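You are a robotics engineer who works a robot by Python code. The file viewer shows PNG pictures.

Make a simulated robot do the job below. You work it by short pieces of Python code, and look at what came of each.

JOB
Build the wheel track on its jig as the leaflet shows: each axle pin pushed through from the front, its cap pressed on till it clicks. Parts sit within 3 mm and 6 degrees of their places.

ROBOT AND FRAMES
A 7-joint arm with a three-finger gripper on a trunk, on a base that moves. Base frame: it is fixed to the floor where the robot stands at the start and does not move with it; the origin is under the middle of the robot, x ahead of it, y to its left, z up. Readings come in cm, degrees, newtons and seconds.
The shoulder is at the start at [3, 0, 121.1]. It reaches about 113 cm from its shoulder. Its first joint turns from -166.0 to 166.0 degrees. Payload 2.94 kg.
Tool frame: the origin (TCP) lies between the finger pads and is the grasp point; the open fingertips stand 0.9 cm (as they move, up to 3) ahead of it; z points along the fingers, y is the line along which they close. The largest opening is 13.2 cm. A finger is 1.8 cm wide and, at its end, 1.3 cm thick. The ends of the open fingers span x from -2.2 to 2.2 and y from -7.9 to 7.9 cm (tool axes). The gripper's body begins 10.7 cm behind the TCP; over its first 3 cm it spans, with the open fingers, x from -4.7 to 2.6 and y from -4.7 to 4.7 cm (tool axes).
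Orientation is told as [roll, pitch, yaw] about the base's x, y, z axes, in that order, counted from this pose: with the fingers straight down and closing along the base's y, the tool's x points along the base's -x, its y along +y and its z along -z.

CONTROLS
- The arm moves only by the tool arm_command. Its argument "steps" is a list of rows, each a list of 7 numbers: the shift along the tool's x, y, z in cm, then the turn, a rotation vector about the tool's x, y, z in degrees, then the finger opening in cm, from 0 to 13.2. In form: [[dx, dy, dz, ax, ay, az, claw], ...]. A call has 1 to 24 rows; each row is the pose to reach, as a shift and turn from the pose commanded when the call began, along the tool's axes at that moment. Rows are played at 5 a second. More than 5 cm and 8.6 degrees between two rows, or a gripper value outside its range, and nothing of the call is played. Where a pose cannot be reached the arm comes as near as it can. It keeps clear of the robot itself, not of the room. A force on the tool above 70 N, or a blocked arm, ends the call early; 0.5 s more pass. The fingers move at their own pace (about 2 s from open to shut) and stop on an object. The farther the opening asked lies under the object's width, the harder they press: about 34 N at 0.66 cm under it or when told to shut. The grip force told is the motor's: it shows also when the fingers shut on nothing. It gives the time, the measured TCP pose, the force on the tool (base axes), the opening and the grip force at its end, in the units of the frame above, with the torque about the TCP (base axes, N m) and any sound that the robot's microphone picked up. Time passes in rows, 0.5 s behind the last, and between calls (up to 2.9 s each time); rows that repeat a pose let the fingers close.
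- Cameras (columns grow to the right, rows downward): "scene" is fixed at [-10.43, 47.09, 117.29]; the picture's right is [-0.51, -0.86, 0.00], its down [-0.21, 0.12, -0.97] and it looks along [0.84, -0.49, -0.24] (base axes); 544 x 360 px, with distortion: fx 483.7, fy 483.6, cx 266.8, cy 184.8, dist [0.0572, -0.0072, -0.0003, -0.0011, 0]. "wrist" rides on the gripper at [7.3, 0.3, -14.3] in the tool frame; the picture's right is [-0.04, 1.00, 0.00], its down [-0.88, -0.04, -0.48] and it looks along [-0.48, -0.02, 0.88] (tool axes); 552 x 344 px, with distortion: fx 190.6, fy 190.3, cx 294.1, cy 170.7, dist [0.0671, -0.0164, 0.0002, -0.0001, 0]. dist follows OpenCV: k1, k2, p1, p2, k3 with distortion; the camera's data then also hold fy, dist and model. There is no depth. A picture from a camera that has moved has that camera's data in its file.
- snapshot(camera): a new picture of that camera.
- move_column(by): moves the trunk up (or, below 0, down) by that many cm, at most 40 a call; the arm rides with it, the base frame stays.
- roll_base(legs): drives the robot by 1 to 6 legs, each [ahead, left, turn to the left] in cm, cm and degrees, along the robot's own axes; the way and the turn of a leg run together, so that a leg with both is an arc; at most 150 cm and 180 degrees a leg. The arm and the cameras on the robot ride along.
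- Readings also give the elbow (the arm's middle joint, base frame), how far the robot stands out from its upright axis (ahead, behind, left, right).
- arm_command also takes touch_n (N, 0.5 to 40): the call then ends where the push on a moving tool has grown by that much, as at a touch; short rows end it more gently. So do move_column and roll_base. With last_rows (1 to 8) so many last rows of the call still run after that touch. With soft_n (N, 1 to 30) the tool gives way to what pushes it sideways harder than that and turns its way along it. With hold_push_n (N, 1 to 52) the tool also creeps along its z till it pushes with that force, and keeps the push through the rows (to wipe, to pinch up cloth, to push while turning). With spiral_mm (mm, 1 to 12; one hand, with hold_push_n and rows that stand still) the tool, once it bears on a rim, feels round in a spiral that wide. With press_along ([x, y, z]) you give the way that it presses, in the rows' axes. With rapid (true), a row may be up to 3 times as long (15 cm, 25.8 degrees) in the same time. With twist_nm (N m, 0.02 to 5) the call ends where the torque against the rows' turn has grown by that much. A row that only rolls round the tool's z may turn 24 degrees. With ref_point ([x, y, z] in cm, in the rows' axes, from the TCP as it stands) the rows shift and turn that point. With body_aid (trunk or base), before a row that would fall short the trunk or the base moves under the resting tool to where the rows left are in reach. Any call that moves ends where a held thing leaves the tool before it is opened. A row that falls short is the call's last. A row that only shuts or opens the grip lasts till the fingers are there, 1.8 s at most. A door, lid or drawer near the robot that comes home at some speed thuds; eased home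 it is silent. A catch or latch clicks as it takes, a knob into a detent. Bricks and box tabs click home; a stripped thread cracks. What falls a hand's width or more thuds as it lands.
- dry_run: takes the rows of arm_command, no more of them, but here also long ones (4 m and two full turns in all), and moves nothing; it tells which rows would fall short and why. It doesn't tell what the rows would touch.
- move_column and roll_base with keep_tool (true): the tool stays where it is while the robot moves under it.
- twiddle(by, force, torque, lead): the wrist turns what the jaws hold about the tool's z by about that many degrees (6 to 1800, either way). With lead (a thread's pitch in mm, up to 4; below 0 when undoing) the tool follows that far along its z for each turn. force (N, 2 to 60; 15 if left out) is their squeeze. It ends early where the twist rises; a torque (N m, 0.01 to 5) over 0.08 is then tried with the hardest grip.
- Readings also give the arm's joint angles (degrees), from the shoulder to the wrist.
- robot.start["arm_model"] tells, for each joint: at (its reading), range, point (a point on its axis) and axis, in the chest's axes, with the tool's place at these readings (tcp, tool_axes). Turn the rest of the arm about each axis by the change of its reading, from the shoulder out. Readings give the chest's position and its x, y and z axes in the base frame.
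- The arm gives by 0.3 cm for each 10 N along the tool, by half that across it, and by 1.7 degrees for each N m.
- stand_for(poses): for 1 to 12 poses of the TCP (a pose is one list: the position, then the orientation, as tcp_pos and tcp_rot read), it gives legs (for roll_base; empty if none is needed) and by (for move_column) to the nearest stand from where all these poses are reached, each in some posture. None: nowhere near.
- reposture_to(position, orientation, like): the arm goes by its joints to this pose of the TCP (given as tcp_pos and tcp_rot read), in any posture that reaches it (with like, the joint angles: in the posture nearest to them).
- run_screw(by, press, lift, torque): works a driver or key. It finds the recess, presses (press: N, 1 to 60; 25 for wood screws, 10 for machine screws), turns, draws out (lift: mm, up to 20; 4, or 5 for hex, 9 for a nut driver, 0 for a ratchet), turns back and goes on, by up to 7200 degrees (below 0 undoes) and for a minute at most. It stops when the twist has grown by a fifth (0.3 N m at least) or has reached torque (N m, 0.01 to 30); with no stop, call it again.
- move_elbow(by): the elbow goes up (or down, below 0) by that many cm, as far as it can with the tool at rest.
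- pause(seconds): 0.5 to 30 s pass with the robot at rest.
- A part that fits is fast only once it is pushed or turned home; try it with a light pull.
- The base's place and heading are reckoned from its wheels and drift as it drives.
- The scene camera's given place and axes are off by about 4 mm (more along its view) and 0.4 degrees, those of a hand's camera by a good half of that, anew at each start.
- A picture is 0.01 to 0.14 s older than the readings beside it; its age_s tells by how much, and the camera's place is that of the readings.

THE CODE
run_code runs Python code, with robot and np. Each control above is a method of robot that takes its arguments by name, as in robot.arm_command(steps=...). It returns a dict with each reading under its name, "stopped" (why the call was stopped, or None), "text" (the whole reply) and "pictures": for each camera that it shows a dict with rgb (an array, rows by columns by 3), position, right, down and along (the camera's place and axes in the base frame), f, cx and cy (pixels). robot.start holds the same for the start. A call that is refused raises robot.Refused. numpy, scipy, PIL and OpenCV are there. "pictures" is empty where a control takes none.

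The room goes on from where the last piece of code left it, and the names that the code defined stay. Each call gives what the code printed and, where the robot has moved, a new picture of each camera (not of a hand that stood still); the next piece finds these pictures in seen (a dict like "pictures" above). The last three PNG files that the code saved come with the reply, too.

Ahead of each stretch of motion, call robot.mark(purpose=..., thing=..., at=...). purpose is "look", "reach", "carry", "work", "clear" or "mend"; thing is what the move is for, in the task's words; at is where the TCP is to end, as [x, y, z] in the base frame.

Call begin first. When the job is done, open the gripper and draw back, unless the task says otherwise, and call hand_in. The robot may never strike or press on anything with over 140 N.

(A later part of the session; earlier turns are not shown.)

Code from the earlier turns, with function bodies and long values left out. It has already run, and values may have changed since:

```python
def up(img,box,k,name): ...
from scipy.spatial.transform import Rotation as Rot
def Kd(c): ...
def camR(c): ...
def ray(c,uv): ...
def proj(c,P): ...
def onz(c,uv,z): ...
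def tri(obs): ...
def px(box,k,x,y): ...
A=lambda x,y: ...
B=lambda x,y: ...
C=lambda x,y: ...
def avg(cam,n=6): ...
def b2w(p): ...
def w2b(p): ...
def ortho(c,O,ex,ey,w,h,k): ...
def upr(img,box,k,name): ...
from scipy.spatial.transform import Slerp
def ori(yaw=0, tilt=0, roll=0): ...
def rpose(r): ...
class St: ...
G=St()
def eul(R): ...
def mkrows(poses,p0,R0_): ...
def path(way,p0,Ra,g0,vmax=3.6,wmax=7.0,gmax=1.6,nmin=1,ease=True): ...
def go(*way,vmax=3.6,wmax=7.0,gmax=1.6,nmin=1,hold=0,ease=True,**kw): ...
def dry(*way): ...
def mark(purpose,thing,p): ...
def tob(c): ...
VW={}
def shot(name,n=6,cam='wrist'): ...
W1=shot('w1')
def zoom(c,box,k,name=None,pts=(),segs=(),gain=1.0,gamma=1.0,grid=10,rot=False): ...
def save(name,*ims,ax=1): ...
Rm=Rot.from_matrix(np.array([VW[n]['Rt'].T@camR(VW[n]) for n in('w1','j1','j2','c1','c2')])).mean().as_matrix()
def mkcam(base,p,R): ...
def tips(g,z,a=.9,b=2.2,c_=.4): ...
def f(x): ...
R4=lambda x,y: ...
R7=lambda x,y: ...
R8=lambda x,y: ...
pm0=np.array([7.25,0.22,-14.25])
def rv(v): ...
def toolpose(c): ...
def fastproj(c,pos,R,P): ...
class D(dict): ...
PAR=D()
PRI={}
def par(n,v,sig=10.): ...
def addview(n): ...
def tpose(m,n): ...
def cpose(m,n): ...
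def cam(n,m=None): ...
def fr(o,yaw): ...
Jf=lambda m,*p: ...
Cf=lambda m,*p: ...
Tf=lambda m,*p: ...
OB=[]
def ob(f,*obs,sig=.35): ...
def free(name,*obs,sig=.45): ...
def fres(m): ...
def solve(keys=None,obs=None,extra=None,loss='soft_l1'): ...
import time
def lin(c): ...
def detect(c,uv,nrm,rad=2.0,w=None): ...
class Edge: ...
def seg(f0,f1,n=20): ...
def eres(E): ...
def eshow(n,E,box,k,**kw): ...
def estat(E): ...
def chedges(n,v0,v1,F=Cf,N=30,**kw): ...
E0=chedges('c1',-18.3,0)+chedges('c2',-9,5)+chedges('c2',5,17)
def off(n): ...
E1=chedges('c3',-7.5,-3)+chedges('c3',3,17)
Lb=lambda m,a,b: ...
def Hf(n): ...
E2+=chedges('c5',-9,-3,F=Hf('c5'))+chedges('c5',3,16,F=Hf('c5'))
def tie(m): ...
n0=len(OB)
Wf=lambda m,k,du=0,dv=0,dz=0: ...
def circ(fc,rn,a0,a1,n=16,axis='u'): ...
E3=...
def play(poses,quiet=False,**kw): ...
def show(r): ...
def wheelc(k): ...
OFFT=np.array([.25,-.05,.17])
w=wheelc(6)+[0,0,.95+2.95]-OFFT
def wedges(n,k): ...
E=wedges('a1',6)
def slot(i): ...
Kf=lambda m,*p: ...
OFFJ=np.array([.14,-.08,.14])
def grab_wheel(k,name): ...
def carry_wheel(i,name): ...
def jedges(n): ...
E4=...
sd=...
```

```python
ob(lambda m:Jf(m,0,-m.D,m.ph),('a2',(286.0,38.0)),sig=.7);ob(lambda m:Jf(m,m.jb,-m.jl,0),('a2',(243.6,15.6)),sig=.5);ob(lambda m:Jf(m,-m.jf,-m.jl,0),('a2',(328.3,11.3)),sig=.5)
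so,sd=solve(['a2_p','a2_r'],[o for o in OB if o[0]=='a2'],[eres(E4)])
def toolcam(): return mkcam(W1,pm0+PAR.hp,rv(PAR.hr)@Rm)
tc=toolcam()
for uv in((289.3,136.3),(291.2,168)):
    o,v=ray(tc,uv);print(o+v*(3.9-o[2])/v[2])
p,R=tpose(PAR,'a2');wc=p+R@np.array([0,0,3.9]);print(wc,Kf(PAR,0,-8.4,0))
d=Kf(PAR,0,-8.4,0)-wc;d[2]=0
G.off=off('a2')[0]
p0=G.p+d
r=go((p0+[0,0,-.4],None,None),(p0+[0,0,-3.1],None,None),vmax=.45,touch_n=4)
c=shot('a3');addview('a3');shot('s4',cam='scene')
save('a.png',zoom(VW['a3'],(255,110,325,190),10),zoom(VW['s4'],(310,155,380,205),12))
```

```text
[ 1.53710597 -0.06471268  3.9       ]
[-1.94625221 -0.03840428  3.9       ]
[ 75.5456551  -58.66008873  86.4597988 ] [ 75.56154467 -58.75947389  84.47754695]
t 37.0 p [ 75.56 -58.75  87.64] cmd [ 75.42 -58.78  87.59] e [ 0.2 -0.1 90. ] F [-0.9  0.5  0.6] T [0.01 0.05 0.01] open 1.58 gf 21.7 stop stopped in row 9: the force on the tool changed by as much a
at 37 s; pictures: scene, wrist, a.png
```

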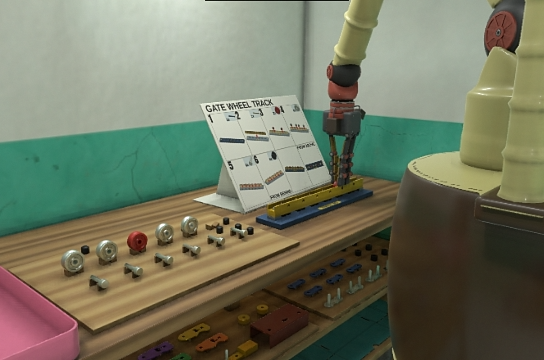

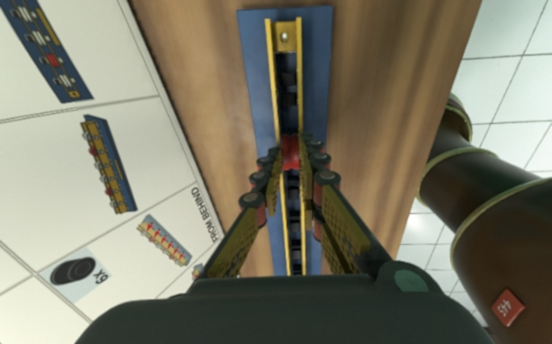

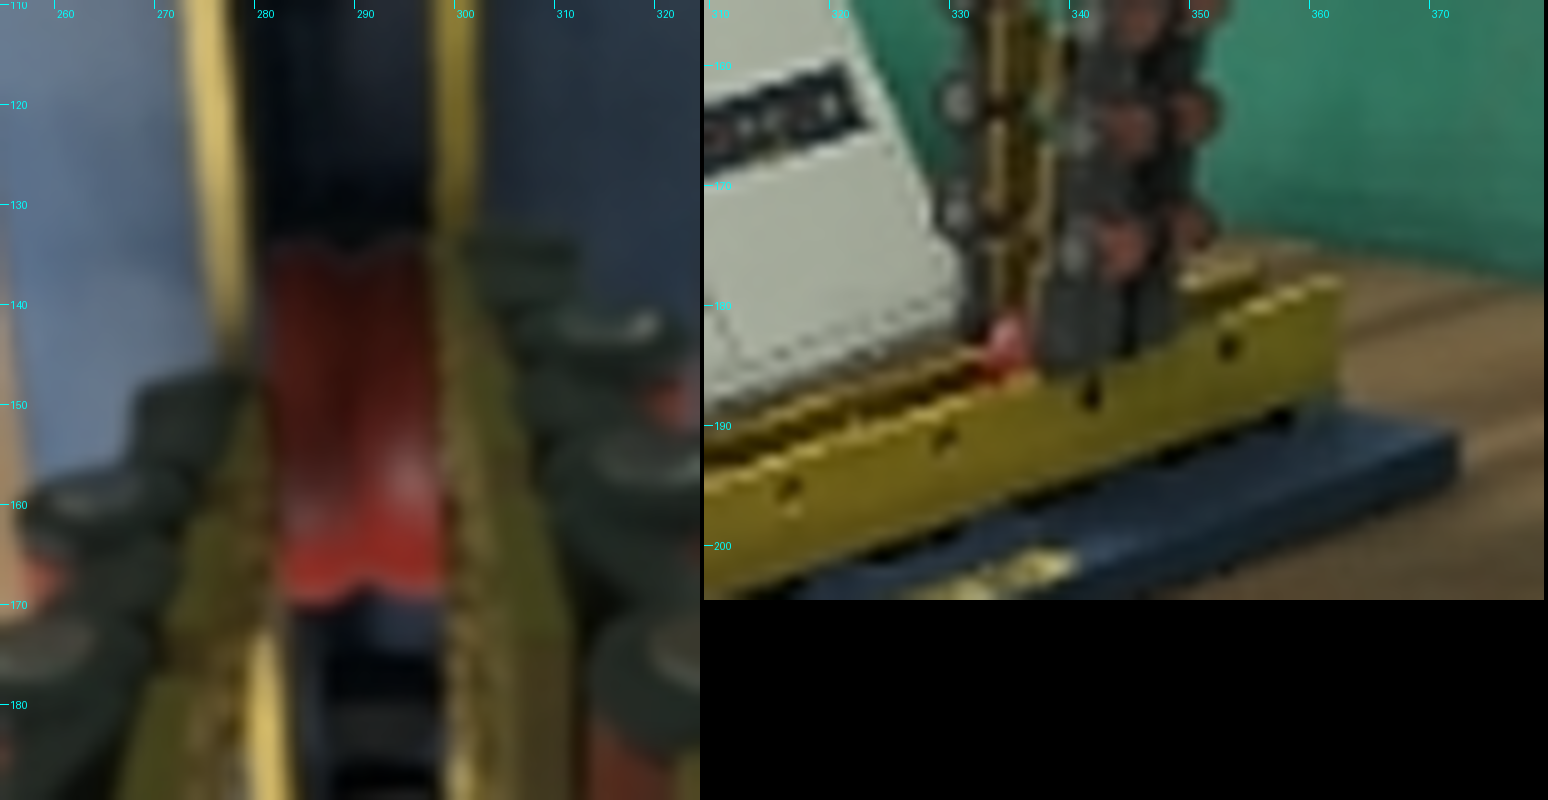

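```python
OFFT=np.array([.22,-.1,.14]);OFFJ=np.array([.17,-.06,.1])
def fetch_wheel(k,name,prev):
    w=wheelc(k)+[0,0,.95+2.95]-OFFT;p=G.p.copy()
    mark('clear',prev,p+[0,0,2])
    go((None,None,2.7),gmax=5,quiet=True)
    mark('reach',name,w+OFFT);d=w-p
    go((p+[0,0,1.7],None,None),([p[0]+d[0]*.15,p[1]+d[1]*.15,90.2],None,3.0),([p[0]+d[0]*.93,p[1]+d[1]*.93,90],ori(90.2),3.0),(w+[0,0,1.3],None,None),(w,None,2.7),quiet=True)
    c=shot('g%d'%k,2);addview('g%d'%k);print('at wheel',(tpose(PAR,'g%d'%k)[0]-w-OFFT).round(2))
    return go((None,None,.85),gmax=5,hold=1)
def set_wheel(i,name):
    carry_wheel(i,name);n='h%d'%i
    shot(n,4);addview(n);E=jedges(n)
    for _ in range(2):
        for e in E:e.find()
        solve([n+'_p',n+'_r'],[],[eres(E)])
    estat(E)
    p,R=tpose(PAR,n);wc=p+R@np.array([0,-.04,3.9]);d=Kf(PAR,0,(3.5-i)*5.6,0)-wc;d[2]=0;print('corr',d.round(2),'off',off(n)[0].round(2))
    save('a.png',eshow(n,E,(225,0,365,280),4),zoom(VW[n],(255,110,325,190),10))
    assert np.abs(d).max()<.35
    G.off=off(n)[0];p0=G.p+d
    return go((p0+[0,0,-.4],None,None),(p0+[0,0,-3.1],None,None),vmax=.45,touch_n=4)
r=fetch_wheel(3,'red wheel','red wheel')
assert 1.4<r['opening']<1.7
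r=set_wheel(2,'red wheel')
```

```text
at wheel [-0.06  0.   -0.01]
t 44.8 p [8.191e+01 5.000e-02 8.695e+01] cmd [81.84  0.09 86.83] e [ 0.   0.1 90. ] F [-0.  -0.1  0.2] T [-0.01  0.01 -0.02] open 1.57 gf 27.6 stop 
   | mean force: [-0.04, -0.1, -0.13]
t 48.4 p [ 75.65 -41.89  90.46] cmd [ 75.38 -41.9   90.35] e [ 0.  0. 90.] F [ 0.3 -0.2 -0.8] T [0.02 0.01 0.01] open 1.57 gf 27.7 stop 
[('h2', 16, -0.09), ('h2', 16, 0.08), ('h2', 16, 0.34), ('h2', 16, -0.07), ('h2', 20, -0.03), ('h2', 20, -0.83)]
corr [0.   0.05 0.  ] off [ 0.17 -0.1   0.23]
t 50.8 p [ 75.51 -41.95  87.68] cmd [ 75.38 -41.85  87.45] e [ 0.  0. 90.] F [ 0.1  1.  -0.4] T [ 0.01  0.01 -0.01] open 1.57 gf 27.4 stop stopped in row 9: the force on the tool changed by as much a
at 51 s; pictures: scene, wrist, a.png
```

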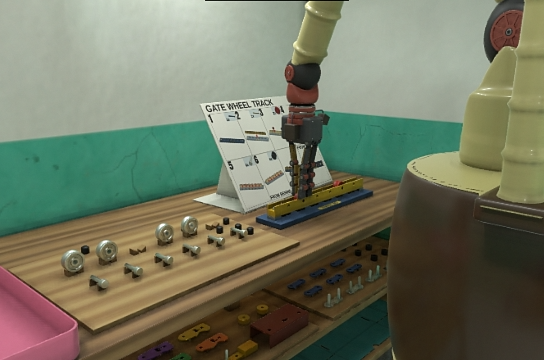

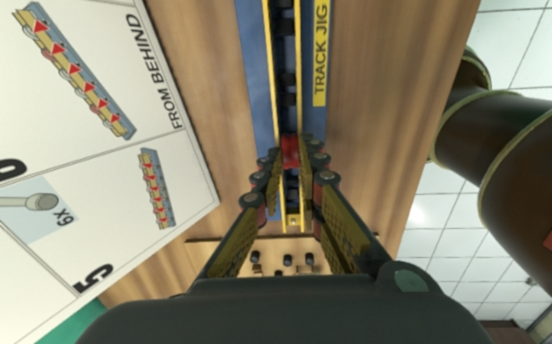

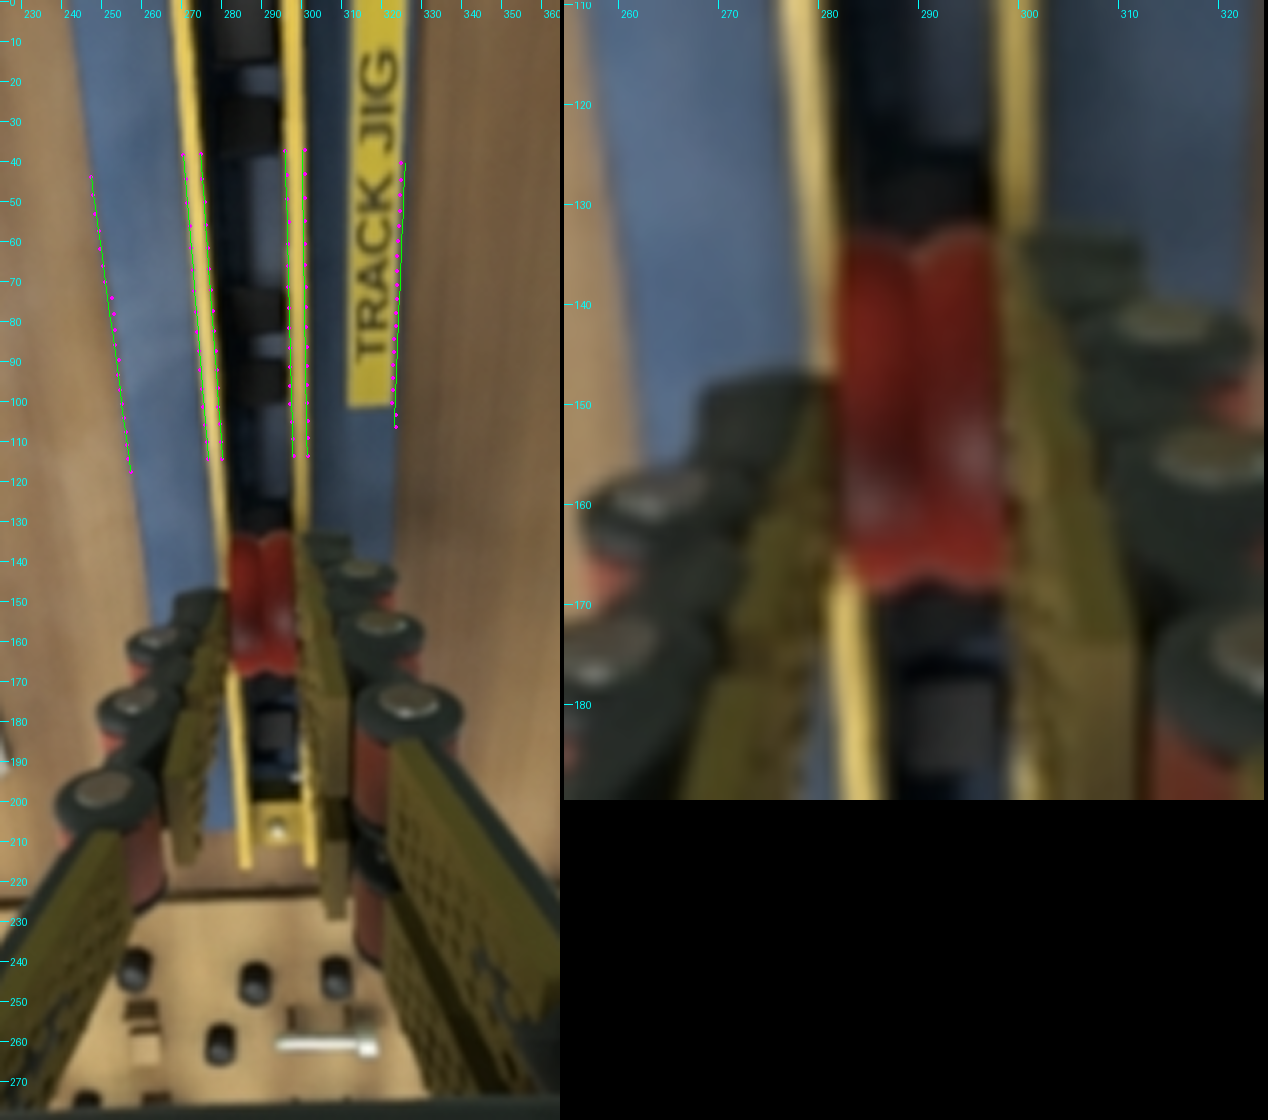

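```python
def jedges(n):
    v=VW[n]['tp'][0][1]-PAR.J[1];E=[]
    a,b=max(v-9.5,-18.3),max(v-3.2,-16.8)
    E+=chedges(n,a,b,F=Kf,N=16)
    if v+11<18: E+=chedges(n,v+10,min(v+20,18.3),F=Kf,N=16)
    E+=[Edge(n,seg(lambda m:Jf(m,m.jb,a,0),lambda m:Jf(m,m.jb,b+1,0)))]
    if b<-4.8 or a>4.8: E+=[Edge(n,seg(lambda m:Jf(m,-m.jf,a,0),lambda m:Jf(m,-m.jf,b,0)))]
    return E
r=fetch_wheel(5,'steel wheel','red wheel')
assert 1.4<r['opening']<1.7
r=set_wheel(6,'steel wheel')
assert r['stopped'] and abs(rpose(r)[0][2]-87.66)<.3
r=fetch_wheel(4,'steel wheel','steel wheel')
assert 1.4<r['opening']<1.7
r=set_wheel(4,'steel wheel')
```

```text
at wheel [ 0.05 -0.04  0.02]
t 57.3 p [ 82.22 -12.78  87.13] cmd [ 81.88 -12.7   86.83] e [ 0.3  0.  89.9] F [ 0.6 -0.6  0. ] T [-0.03 -0.   -0.04] open 1.57 gf 21.9 stop 
   | mean force: [0.24, 0.18, 0.06]
t 61.8 p [ 75.6  -64.43  90.51] cmd [ 75.37 -64.3   90.35] e [ 0.3 -0.1 89.9] F [ 0.  -0.5 -0.9] T [-0.01 -0.02  0.  ] open 1.57 gf 21.8 stop 
[('h6', 16, -0.1), ('h6', 16, -0.06), ('h6', 16, 0.13), ('h6', 16, -0.28), ('h6', 16, -0.22), ('h6', 16, 0.45), ('h6', 16, 0.19), ('h6', 16, -0.36), ('h6', 20, 0.08), ('h6', 20, 0.03)]
corr [0.03 0.08 0.  ] off [ 0.13 -0.15  0.13]
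t 64.3 p [ 75.59 -64.42  87.68] cmd [ 75.4  -64.22  87.55] e [ 0.2 -0.1 89.9] F [ 0.5 -0.6  0.1] T [-0.08 -0.03  0.02] open 1.57 gf 22.5 stop stopped in row 9: the force on the tool changed by as much a
at wheel [-0.04  0.    0.26]
t 72.0 p [82.05 -6.36 87.27] cmd [81.86 -6.31 86.83] e [ 0.2  0.  90.4] F [-0.2  0.3 -0.4] T [-0.02 -0.01  0.  ] open 1.6 gf 27.4 stop 
   | mean force: [0.04, 0.08, -0.11]
t 76.3 p [ 75.54 -53.05  90.73] cmd [ 75.37 -53.1   90.35] e [-0.1 -0.1 89.9] F [-0.5  1.  -0.9] T [ 0.02 -0.02  0.01] open 1.6 gf 27.4 stop 
[('h4', 16, -0.04), ('h4', 16, -0.21), ('h4', 16, 0.23), ('h4', 16, 0.1), ('h4', 16, -0.2), ('h4', 16, 0.16), ('h4', 16, 0.2), ('h4', 16, -0.17), ('h4', 20, -0.05), ('h4', 20, -0.11)]
corr [-0.01 -0.05  0.  ] off [ 0.16 -0.01  0.25]
t 78.6 p [ 75.54 -53.13  87.79] cmd [ 75.37 -53.15  87.54] e [-0.1 -0.2 89.9] F [ 0.3  0.1 -0.7] T [ 0.03  0.02 -0.01] open 1.6 gf 28.1 stop stopped in row 9: the force on the tool changed by as much a
at 79 s; pictures: scene, wrist, a.png
```

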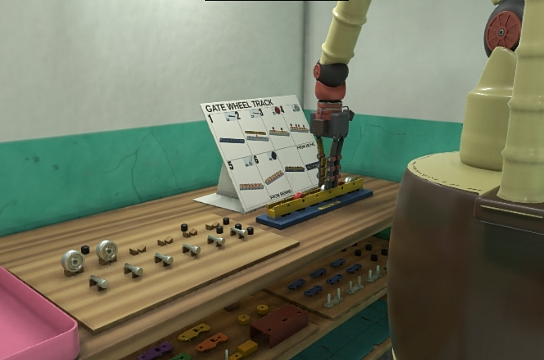

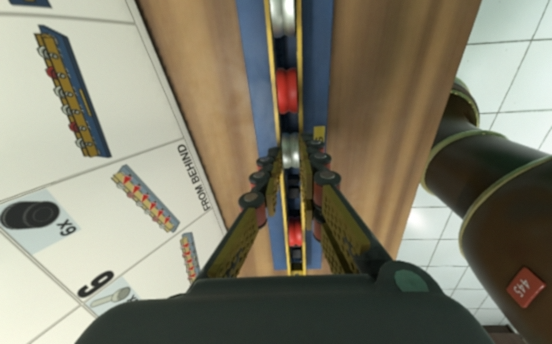

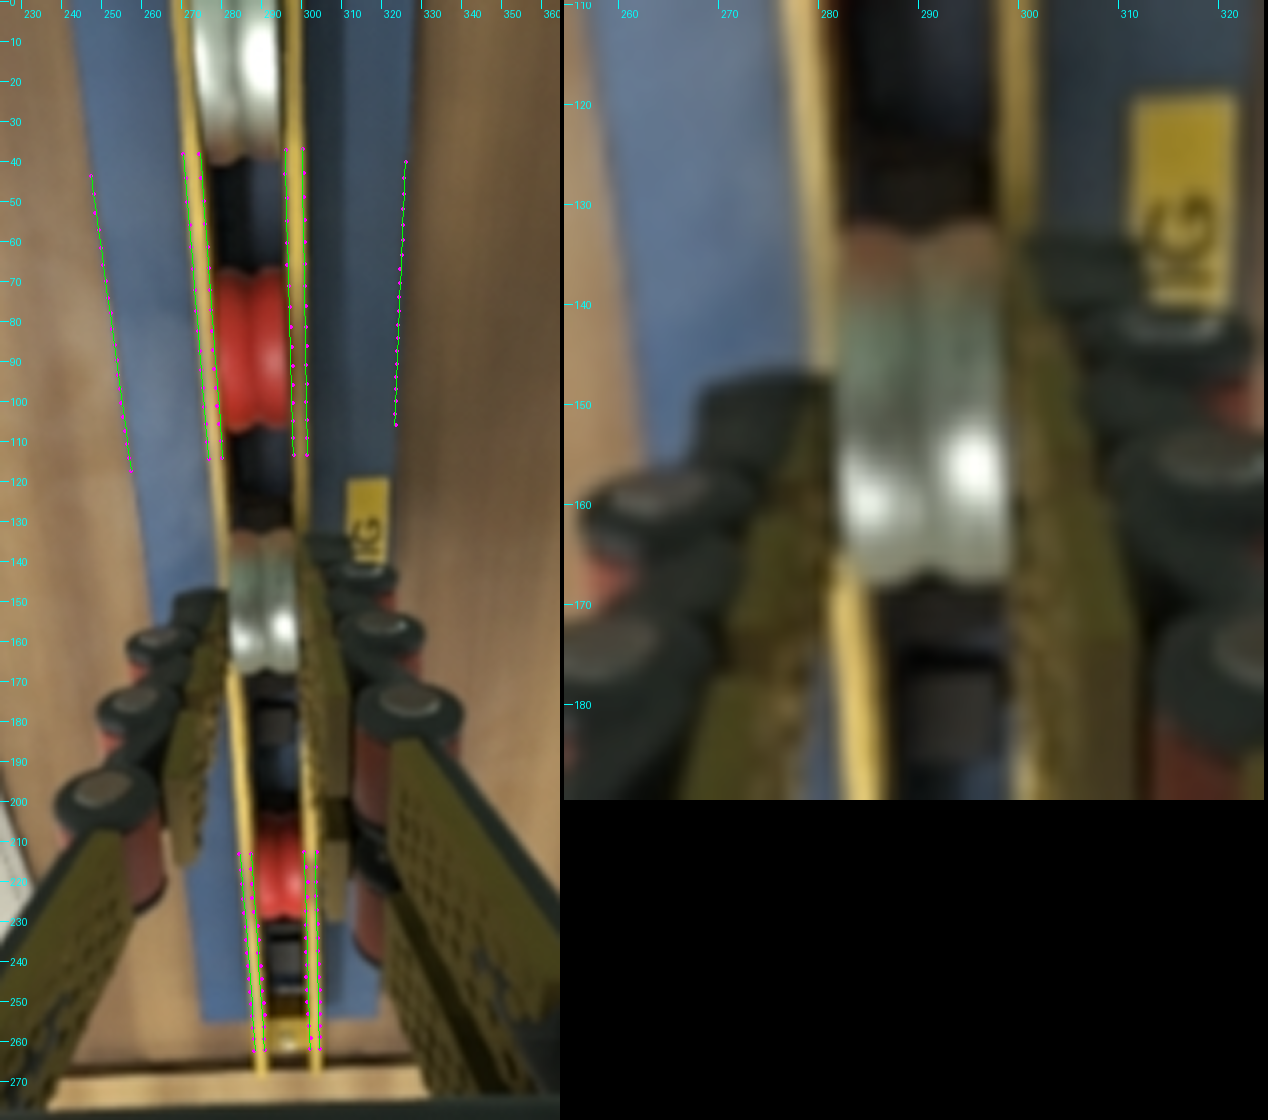

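```python
r=fetch_wheel(2,'steel wheel','steel wheel')
assert 1.4<r['opening']<1.7
r=set_wheel(3,'steel wheel')
assert r['stopped'] and abs(rpose(r)[0][2]-87.68)<.35
r=fetch_wheel(1,'steel wheel','steel wheel')
assert 1.4<r['opening']<1.7
r=set_wheel(1,'steel wheel')
shot('s5',cam='scene');save('b.png',zoom(VW['s5'],(245,160,385,240),10))
```

```text
at wheel [ 0.04 -0.01  0.05]
t 86.3 p [82.08  6.37 87.05] cmd [81.82  6.48 86.83] e [ 0.2  0.1 90.3] F [-0.8  0.2 -0.5] T [0.02 0.01 0.01] open 1.62 gf 22.0 stop 
   | mean force: [0.11, 0.12, -0.04]
t 90.9 p [ 75.51 -47.66  90.53] cmd [ 75.38 -47.5   90.35] e [-0.2 -0.2 89.8] F [-0.1  0.2 -0.7] T [0.02 0.04 0.01] open 1.62 gf 21.5 stop 
[('h3', 16, -0.01), ('h3', 16, -0.27), ('h3', 16, 0.12), ('h3', 15, 0.06), ('h3', 16, -0.15), ('h3', 16, 0.31), ('h3', 16, 0.1), ('h3', 16, -0.16), ('h3', 20, 0.01)]
corr [0.04 0.19 0.  ] off [ 0.1  -0.26  0.18]
t 93.3 p [ 75.68 -47.29  87.81] cmd [ 75.42 -47.31  87.63] e [-0.2 -0.2 89.8] F [ 0.1  0.1 -0.8] T [ 0.01 -0.    0.01] open 1.62 gf 22.0 stop stopped in row 9: the force on the tool changed by as much a
at wheel [-0.04 -0.05  0.01]
t 100.9 p [82.04 12.82 87.  ] cmd [81.8  12.87 86.83] e [ 0.   0.  90.1] F [-0.8 -0.5  0.1] T [ 0.01  0.02 -0.01] open 1.6 gf 25.2 stop 
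   | mean force: [0.04, 0.08, 0.12]
t 105.3 p [ 75.65 -36.24  90.61] cmd [ 75.38 -36.3   90.35] e [ 0.   0.  90.1] F [ 0.2  0.3 -0.6] T [0.03 0.01 0.01] open 1.6 gf 25.7 stop 
[('h1', 16, -0.1), ('h1', 16, -0.18), ('h1', 16, 0.1), ('h1', 13, 0.13), ('h1', 20, 0.01)]
corr [-0.01  0.03  0.  ] off [ 0.17 -0.09  0.19]
t 107.7 p [ 75.64 -36.28  87.87] cmd [ 75.37 -36.27  87.68] e [-0.1  0.  90.1] F [ 0.2 -0.5 -0.7] T [-0.02 -0.   -0.02] open 1.6 gf 25.5 stop stopped in row 9: the force on the tool changed by as much a
at 108 s; pictures: scene, wrist, a.png, b.png
```

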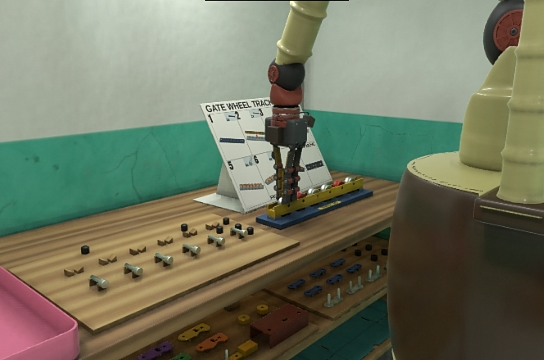

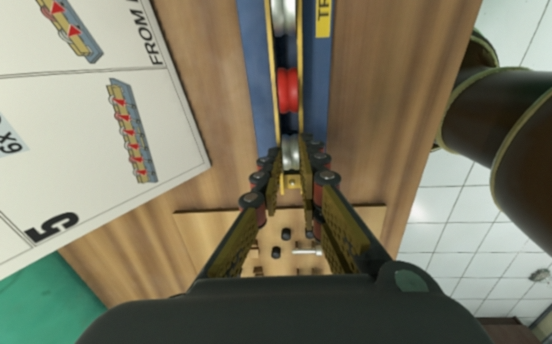

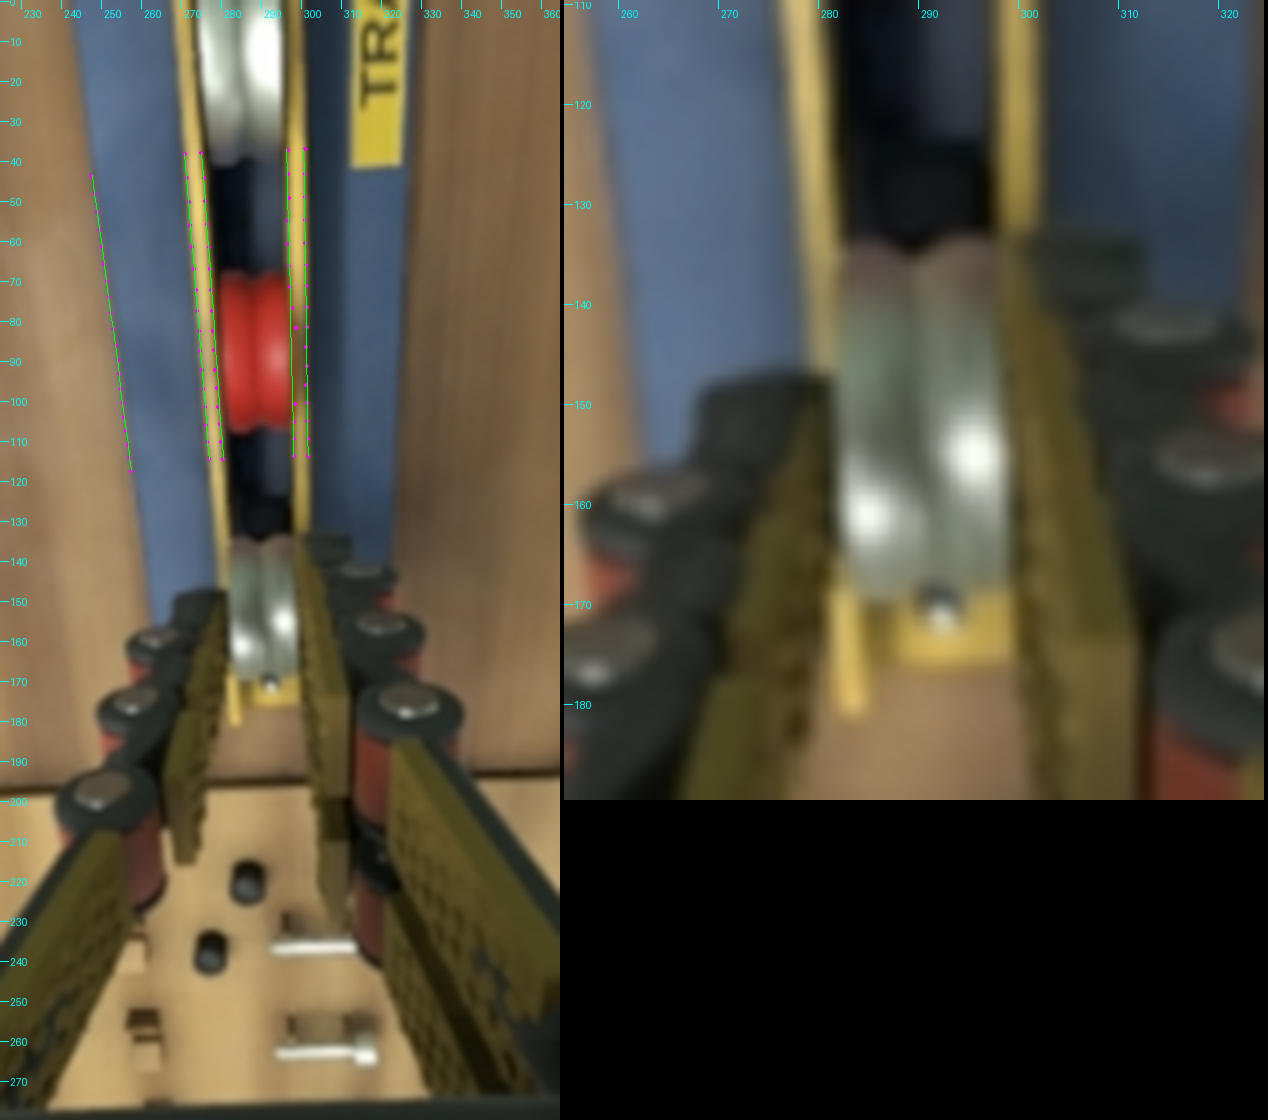

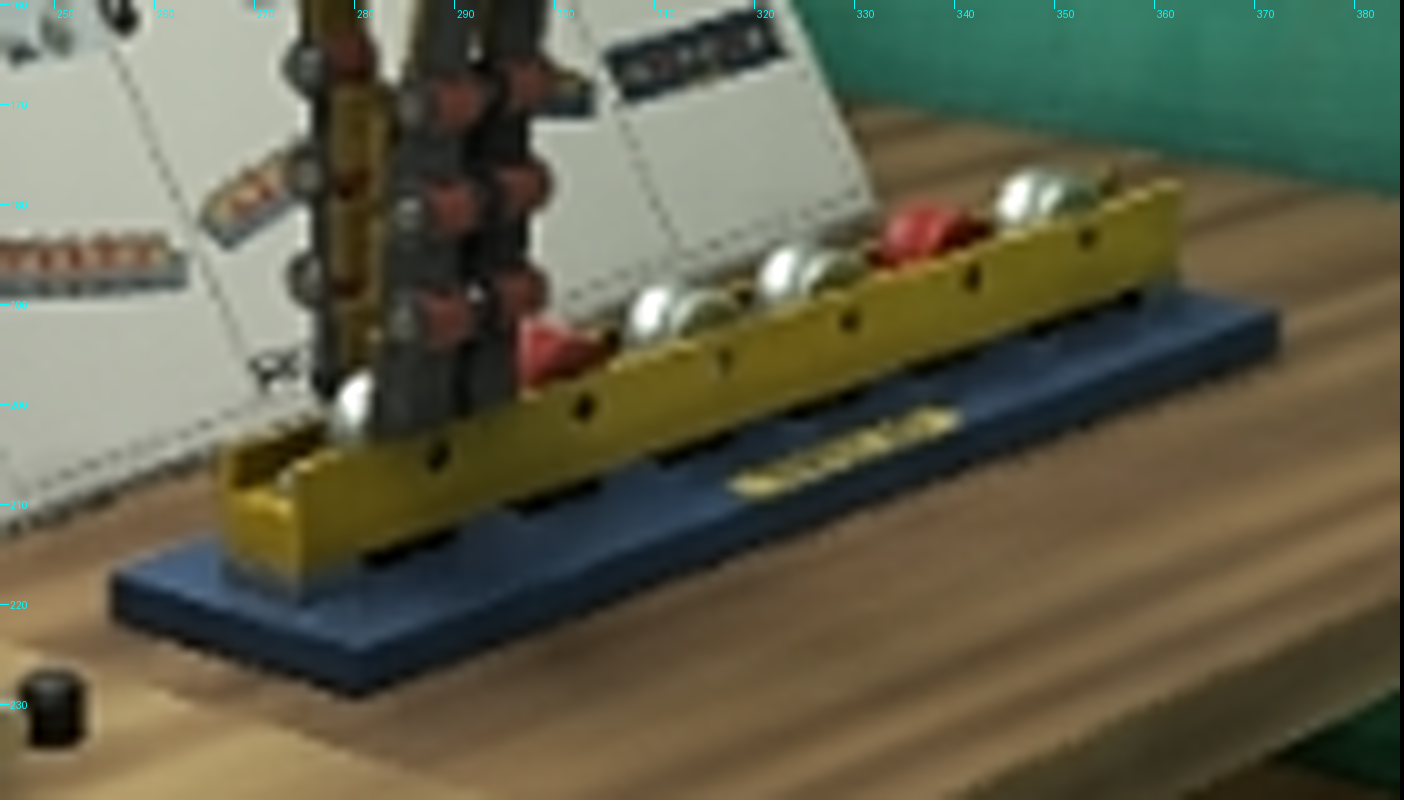

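```python
par('Pn',[71.9,-.1,82.05]);par('Py',.2,.3);par('pl',4.3,.5);par('lh',.8,.3);par('rh',.6,.3);par('rs',.33,.2)
for k in range(1,7): par('pd%d'%k,[0,0],[.08,.02])
def Pf(m,k,du=0,dv=0,dz=0): return fr(m.Pn,m.Py)(du+m['pd%d'%k][0],(3-k)*m.wp+dv+m['pd%d'%k][1],dz)
def sil(n,f0,f1,rn,side,N=10):
    t=np.linspace(0,1,N)[:,None]
    def fn(m):
        a,b=f0(m),f1(m);ax=(b-a)/np.linalg.norm(b-a);o=cpose(m,n)[0];w=o-a;w=w-ax*(w@ax);L=np.linalg.norm(w);w/=L;r_=rn(m)
        nn=np.cross(ax,w)*side*np.sqrt(1-(r_/L)**2)+w*r_/L
        P=a+t*(b-a)+nn*r_;return P,P+ax*.05
    return fn
def pinedges(n,k):
    E=[]
    for sd_ in(1,-1):
        E.append(Edge(n,sil(n,lambda m:Pf(m,k,1.5),lambda m:Pf(m,k,2.9),lambda m:m.rs,sd_),neff=3,w=np.array([-.3,0,1.])*sd_*SG))
        E.append(Edge(n,sil(n,lambda m:Pf(m,k,.2),lambda m:Pf(m,k,.55),lambda m:m.rh,sd_,5),neff=2,w=np.array([-.3,0,1.])*sd_*SG))
    E.append(Edge(n,circ(lambda m:Pf(m,k,0),lambda m:m.rh,40,100,6),neff=2,w=np.array([-.3,0,1.])*SG2))
    return E
save('a.png',zoom(VW['c3'],(165,70,250,115),16),zoom(VW['g5'],(335,0,440,45),13) ,zoom(VW['g3'],(335,20,440,110),10),ax=0)
save('b.png',zoom(VW['s5'],(55,215,265,305),7))
save('c.png',zoom(VW['g5'],(200,0,460,200),5))
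```

```text
at 108 s; pictures: b.png, c.png
```

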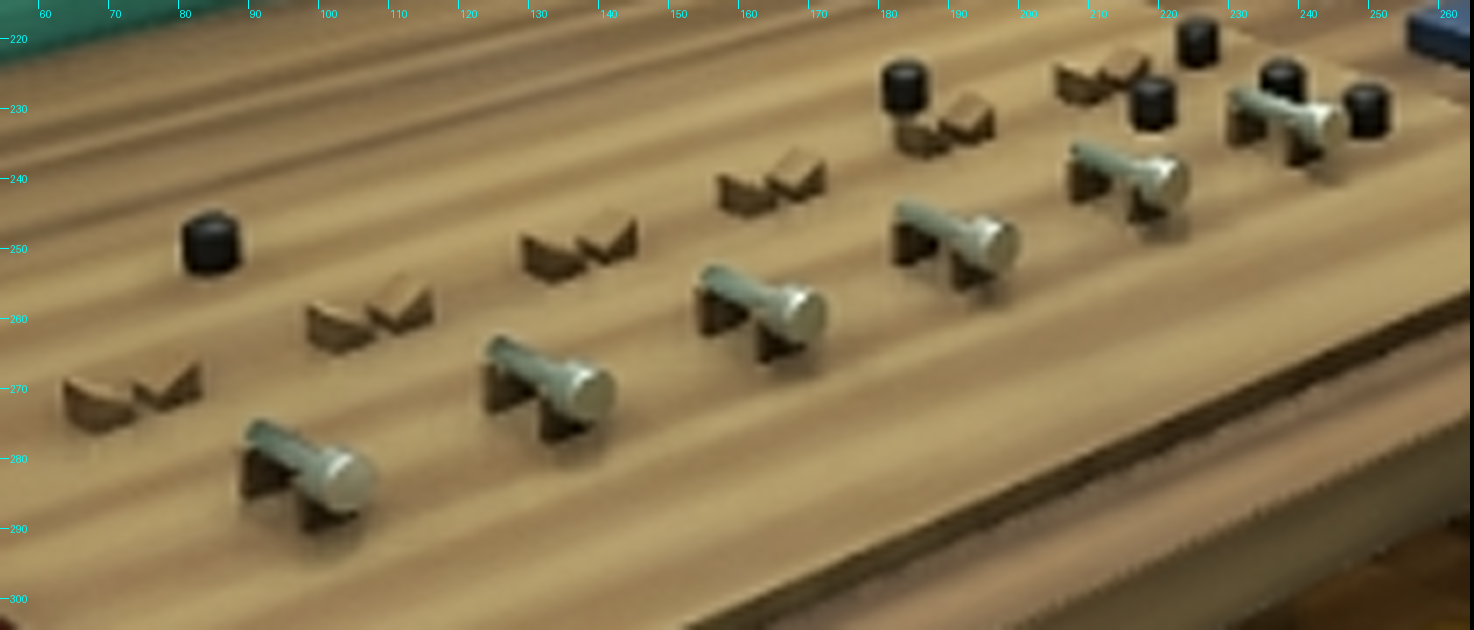

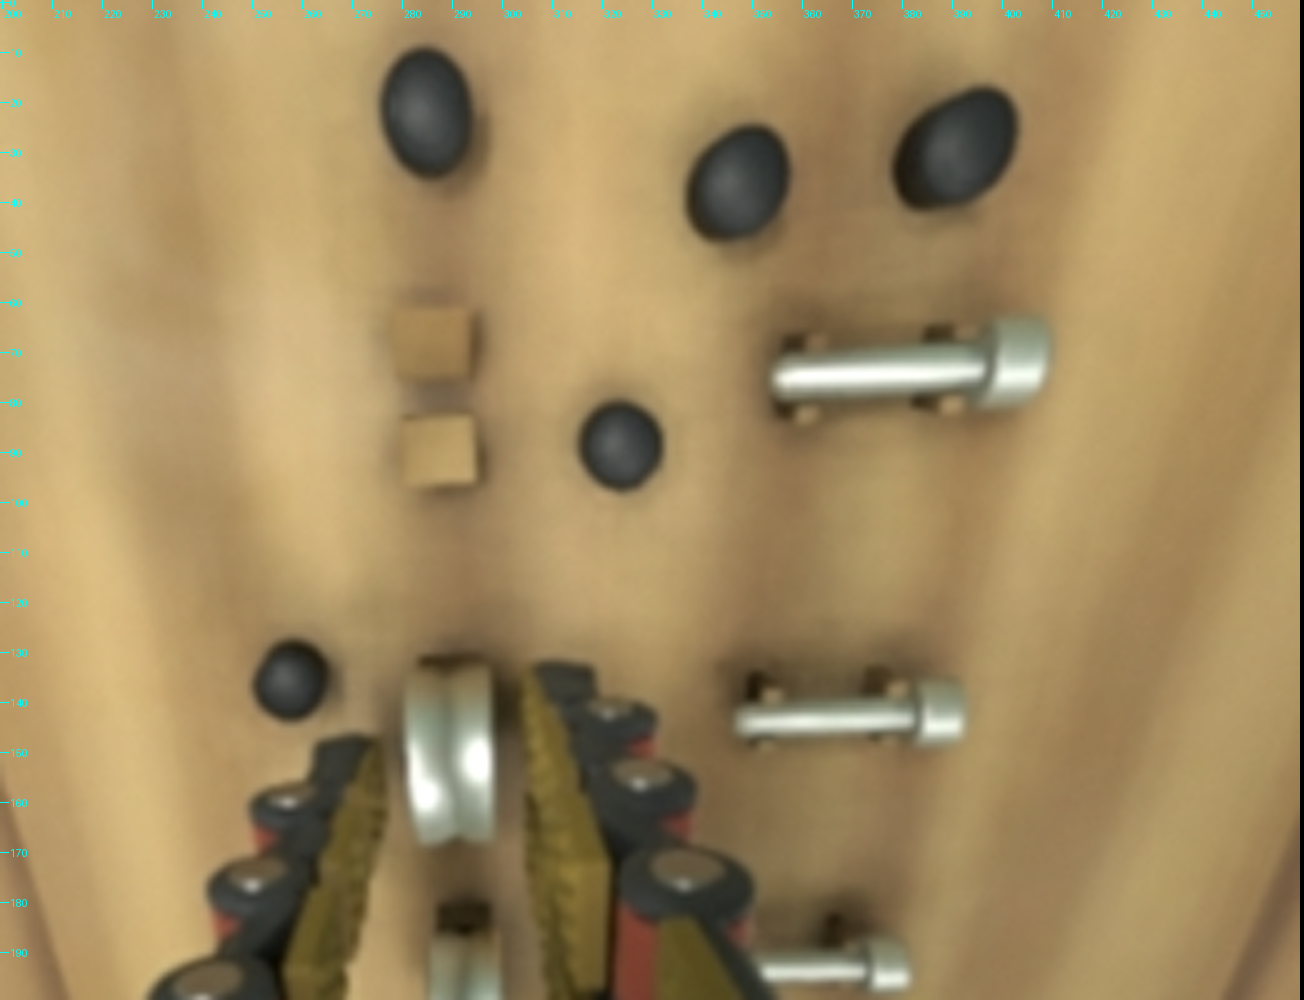

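```python
class Hull(Edge):
    # outline of a convex body; fn(m)->3D points; angs: outward directions in the picture (deg, 0=right, 90=down)
    def __init__(s,view,fn,angs,**kw):
        Edge.__init__(s,view,fn,**kw);a=np.radians(angs);s.n=np.c_[np.cos(a),np.sin(a)]
    def sup(s,m,cp=None):
        uv=fastproj(VW[s.v],*(cp or cpose(m,s.v)),s.fn(m));return uv[np.argmax(uv@s.n.T,0)]
    def uv(s,m,cp=None): a=s.sup(m,cp);return a,a
    def find(s,m=None,rad=None):
        a=s.sup(m or PAR);d,st=detect(VW[s.v],a,s.n,rad or s.rad,s.w);H,W_=VW[s.v]['rgb'].shape[:2]
        s.ok=np.isfinite(d)&(a[:,0]>3)&(a[:,0]<W_-4)&(a[:,1]>3)&(a[:,1]<H-4)
        if s.keep: s.ok&=s.keep(a)
        s.pt=a+np.nan_to_num(d)[:,None]*s.n;s.d=d
    def res(s,m,cp=None):
        k=max(1,s.ok.sum()/s.neff);e=((s.sup(m,cp)-s.pt)*s.n).sum(1)[s.ok]/s.sig
        return np.sign(e)*np.sqrt(2*2.25*(np.sqrt(1+e*e/2.25)-1))/np.sqrt(k)
TT=np.linspace(0,2*np.pi,72,endpoint=False)
def revolve(o,ax,prof):
    ax=np.array(ax,float);ax/=np.linalg.norm(ax);a=np.cross(ax,[0,1,0] if abs(ax[1])<.9 else [1,0,0]);a/=np.linalg.norm(a);b=np.cross(ax,a)
    ring=np.cos(TT)[:,None]*a+np.sin(TT)[:,None]*b
    return np.concatenate([o+ax*h+ring*r_ for r_,h in prof])
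par('cr',.7,.3);par('ch',1.5,.4);par('cc',.12,.1)
capxy={1:(73.4,-22.4),2:(76.93,-22.13),3:(78.74,-18.28),4:(81.8,-23.08),5:(89.24,6.96),6:(85.57,-13.97)}
for k,v in capxy.items(): par('cp%d'%k,v,1.)
capprof=lambda m:[(m.cr,0),(m.cr,m.ch-m.cc),(m.cr-m.cc,m.ch)]
capf=lambda k:(lambda m:revolve(np.r_[m['cp%d'%k],m.tray[2]],[0,0,1],capprof(m)))
CV=[('g5',[1,2,3,4,6]),('c1',[1,2,3,5]),('a1',[1,2,4]),('c3',[5]),('c2',[5]),('j2',[1,2,3]),('g4',[6,3]),('g2',[5]),('g1',[5]),('s5',[1,3,4,5,6]),('h2',[1,2,3,4])]
E5=[Hull(n,capf(k),np.arange(0,360,15),w=[.6,.5,.2],rad=2.5,neff=6) for n,ks in CV for k in ks]
pinax=lambda m:rv([0,0,m.Py])[:,0]
headf=lambda k:(lambda m:revolve(Pf(m,k),pinax(m),[(m.rh,0),(m.rh,m.lh)]))
WB=np.array([.3,0,-1.])
E6=[]
def pinedges(n,k,headdir):
    E=[]
    for sd_ in(1,-1):
        E.append(Edge(n,sil(n,lambda m:Pf(m,k,1.6),lambda m:Pf(m,k,2.8),lambda m:m.rs,sd_),neff=3,w=-WB*sd_))
        E.append(Edge(n,sil(n,lambda m:Pf(m,k,.25),lambda m:Pf(m,k,.55),lambda m:m.rh,sd_,5),neff=2,w=-WB*sd_))
    E.append(Hull(n,headf(k),headdir+np.arange(-40,41,10),w=WB,neff=2))
    E.append(Hull(n,lambda m:revolve(Pf(m,k,m.pl),pinax(m),[(.15,0),(m.rs,-.35)]),headdir+180+np.arange(-15,16,15),w=WB,neff=1))
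    return E
for n,ks in[('g5',[5,6]),('c1',[3,5,6]),('c2',[1,4]),('c3',[4]),('a1',[6]),('j2',[4,5,6]),('g4',[4,5]),('g3',[3,4]),('g2',[2,3]),('g1',[1,2])]:
    for k in ks: E6+=pinedges(n,k,0)
for k,uv in enumerate([(104.6,283.6),(139.4,271.3),(169.8,259.8),(197.2,249.7),(221.9,240.6),(244.3,232.4)]): ob(lambda m,k=k:Pf(m,k+1),('s5',uv),sig=.5)
for e in E5+E6:e.find()
estat(E5);estat(E6)
keys=['cr','ch','cc','Pn','Py','pl','lh','rh','rs']+['cp%d'%k for k in capxy]+['pd%d'%k for k in range(1,7)]+[n+x for n in('g1','g2','g3','g4','g5','a1','h2') for x in('_p','_r')]
for it in range(2):
    t=time.time();so,sd=solve(keys,OB[-6:],[eres(E5+E6)]);print(time.time()-t)
    for e in E5+E6:e.find()
for k in keys[:21]:print(k,np.round(PAR[k],3),'+-',np.round(sd[k],3))
save('a.png',eshow('g5',E5+E6,(240,0,420,160),8))
save('b.png',eshow('c1',E5+E6,(180,30,280,150),10),eshow('s5',E5,(175,210,260,245),10))
```

```text
[('g5', 24, 0.17), ('g5', 24, 0.15), ('g5', 24, 0.15), ('g5', 12, 0.1), ('g5', 24, -0.16), ('c1', 22, 0.07), ('c1', 24, -0.07), ('c1', 24, -0.18), ('c1', 24, -0.65), ('a1', 24, -0.17), ('a1', 24, 0.06), ('a1', 24, 0.3), ('c3', 24, -0.49), ('c2', 24, -0.69), ('j2', 24, -0.1), ('j2', 24, -0.25), ('j2', 24, -0.32), ('g4', 24, 0.06), ('g4', 9, -0.44), ('g2', 24, -0.07), ('g1', 23, -0.4), ('s5', 24, -0.32), ('s5', 24, -0.15), ('s5', 24, -0.51), ('s5', 24, -0.48), ('s5', 24, -0.34), ('h2', 24, -0.36), ('h2', 24, -0.36), ('h2', 24, -0.53), ('h2', 24, -0.84)]
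[('g5', 8, 1.86), ('g5', 5, -0.87), ('g5', 10, -1.18), ('g5', 5, -1.39), ('g5', 9, 0.34), ('g5', 3, -0.46), ('g5', 2, -0.72), ('g5', 5, -0.93), ('g5', 2, -1.9), ('g5', 4, 0.7), ('g5', 9, 0.48), ('g5', 3, -1.23), ('c1', 10, 0.46), ('c1', 0, None), ('c1', 10, -1.22), ('c1', 5, -1.13), ('c1', 8, 0.13), ('c1', 3, -1.34), ('c1', 10, 1.15), ('c1', 0, None), ('c1', 10, -1.38), ('c1', 2, -2.07), ('c1', 8, 0.81), ('c1', 3, -1.4), ('c1', 10, 1.84), ('c1', 0, None), ('c1', 5, 0.18), ('c1', 0, None), ('c1', 9, 0.84), ('c1', 3, -1.6), ('c2', 10, 0.61), ('c2', 0, None), ('c2', 10, -1.46), ('c2', 5, -1.32), ('c2', 8, 0.05), ('c2', 3, -1.69), ('c2', 6, 2.05), ('c2', 0, None), ('c2', 2, 0.39), ('c2', 4, 0.81), ('c2', 9, 0.81), ('c2', 3, -1.36), ('c3', 4, -0.08), ('c3', 5, -0.39), ('c3', 7, 0.37), ('c3', 5, 1.17), ('c3', 9, -0.08), ('c3', 3, -1.9), ('a1', 10, 1.91), ('a1', 5, -0.9), ('a1', 10, -0.93), ('a1', 4, -0.55), ('a1', 9, 1.4), ('a1', 3, -1.73), ('j2', 10, 0.55), ('j2', 0, None), ('j2', 10, -0.84), ('j2', 5, -0.72), ('j2', 9, 0.73), ('j2', 3, -1.13), ('j2', 10, 0.63), ('j2', 0, None), ('j2', 10, -1.08), ('j2', 5, -0.91), ('j2', 8, 1.14), ('j2', 3, -1.27), ('j2', 10, 0.62), ('j2', 0, None), ('j2', 10, -1.05), ('j2', 5, -1.1), ('j2', 9, 1.28), ('j2', 3, -1.66), ('g4', 0, None), ('g4', 4, -0.25), ('g4', 10, -0.55), ('g4', 3, 0.88), ('g4', 5, 0.92), ('g4', 0, None), ('g4', 1, 0.09), ('g4', 4, -0.82), ('g4', 10, -1.54), ('g4', 4, 1.43), ('g4', 2, -0.64), ('g4', 0, None), ('g3', 1, 2.17), ('g3', 5, -0.39), ('g3', 10, -0.72), ('g3', 5, -0.33), ('g3', 9, 0.6), ('g3', 0, None), ('g3', 2, 0.19), ('g3', 5, -0.07), ('g3', 10, -1.34), ('g3', 5, 1.28), ('g3', 7, 1.44), ('g3', 2, -1.93), ('g2', 10, 1.48), ('g2', 0, None), ('g2', 10, -1.42), ('g2', 5, -0.56), ('g2', 8, 0.6), ('g2', 3, -1.37), ('g2',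 5, 1.94), ('g2', 2, -0.84), ('g2', 3, -2.09), ('g2', 5, 0.53), ('g2', 9, 1.03), ('g2', 3, -1.65), ('g1', 6, 1.81), ('g1', 2, -0.66), ('g1', 10, -1.08), ('g1', 4, -0.92), ('g1', 9, 1.19), ('g1', 3, -1.96), ('g1', 1, 0.1), ('g1', 1, -1.42), ('g1', 10, -1.75), ('g1', 5, 1.21), ('g1', 7, 1.82), ('g1', 0, None)]
36.88318729400635
26.641291618347168
cr 0.71 +- 0.004
ch 1.417 +- 0.051
cc 0.182 +- 0.058
Pn [71.831 -0.1   81.968] +- [0.038 0.012 0.013]
Py 0.469 +- 0.124
pl 4.204 +- 0.012
lh 0.8 +- 0.3
rh 0.639 +- 0.005
rs 0.168 +- 0.003
cp1 [ 73.439 -22.372] +- [0.011 0.01 ]
cp2 [ 76.962 -22.116] +- [0.011 0.01 ]
cp3 [ 78.745 -18.268] +- [0.012 0.01 ]
cp4 [ 82.072 -23.243] +- [0.017 0.014]
cp5 [89.336  7.035] +- [0.018 0.016]
cp6 [ 85.579 -13.956] +- [0.02  0.017]
pd1 [0.061 0.001] +- [0.051 0.014]
pd2 [ 0.038 -0.003] +- [0.043 0.013]
pd3 [ 0.02  -0.008] +- [0.039 0.013]
pd4 [0.012 0.011] +- [0.038 0.011]
pd5 [-0.047  0.002] +- [0.043 0.012]
pd6 [-0.094 -0.003] +- [0.051 0.012]
at 108 s; pictures: a.png, b.png
```

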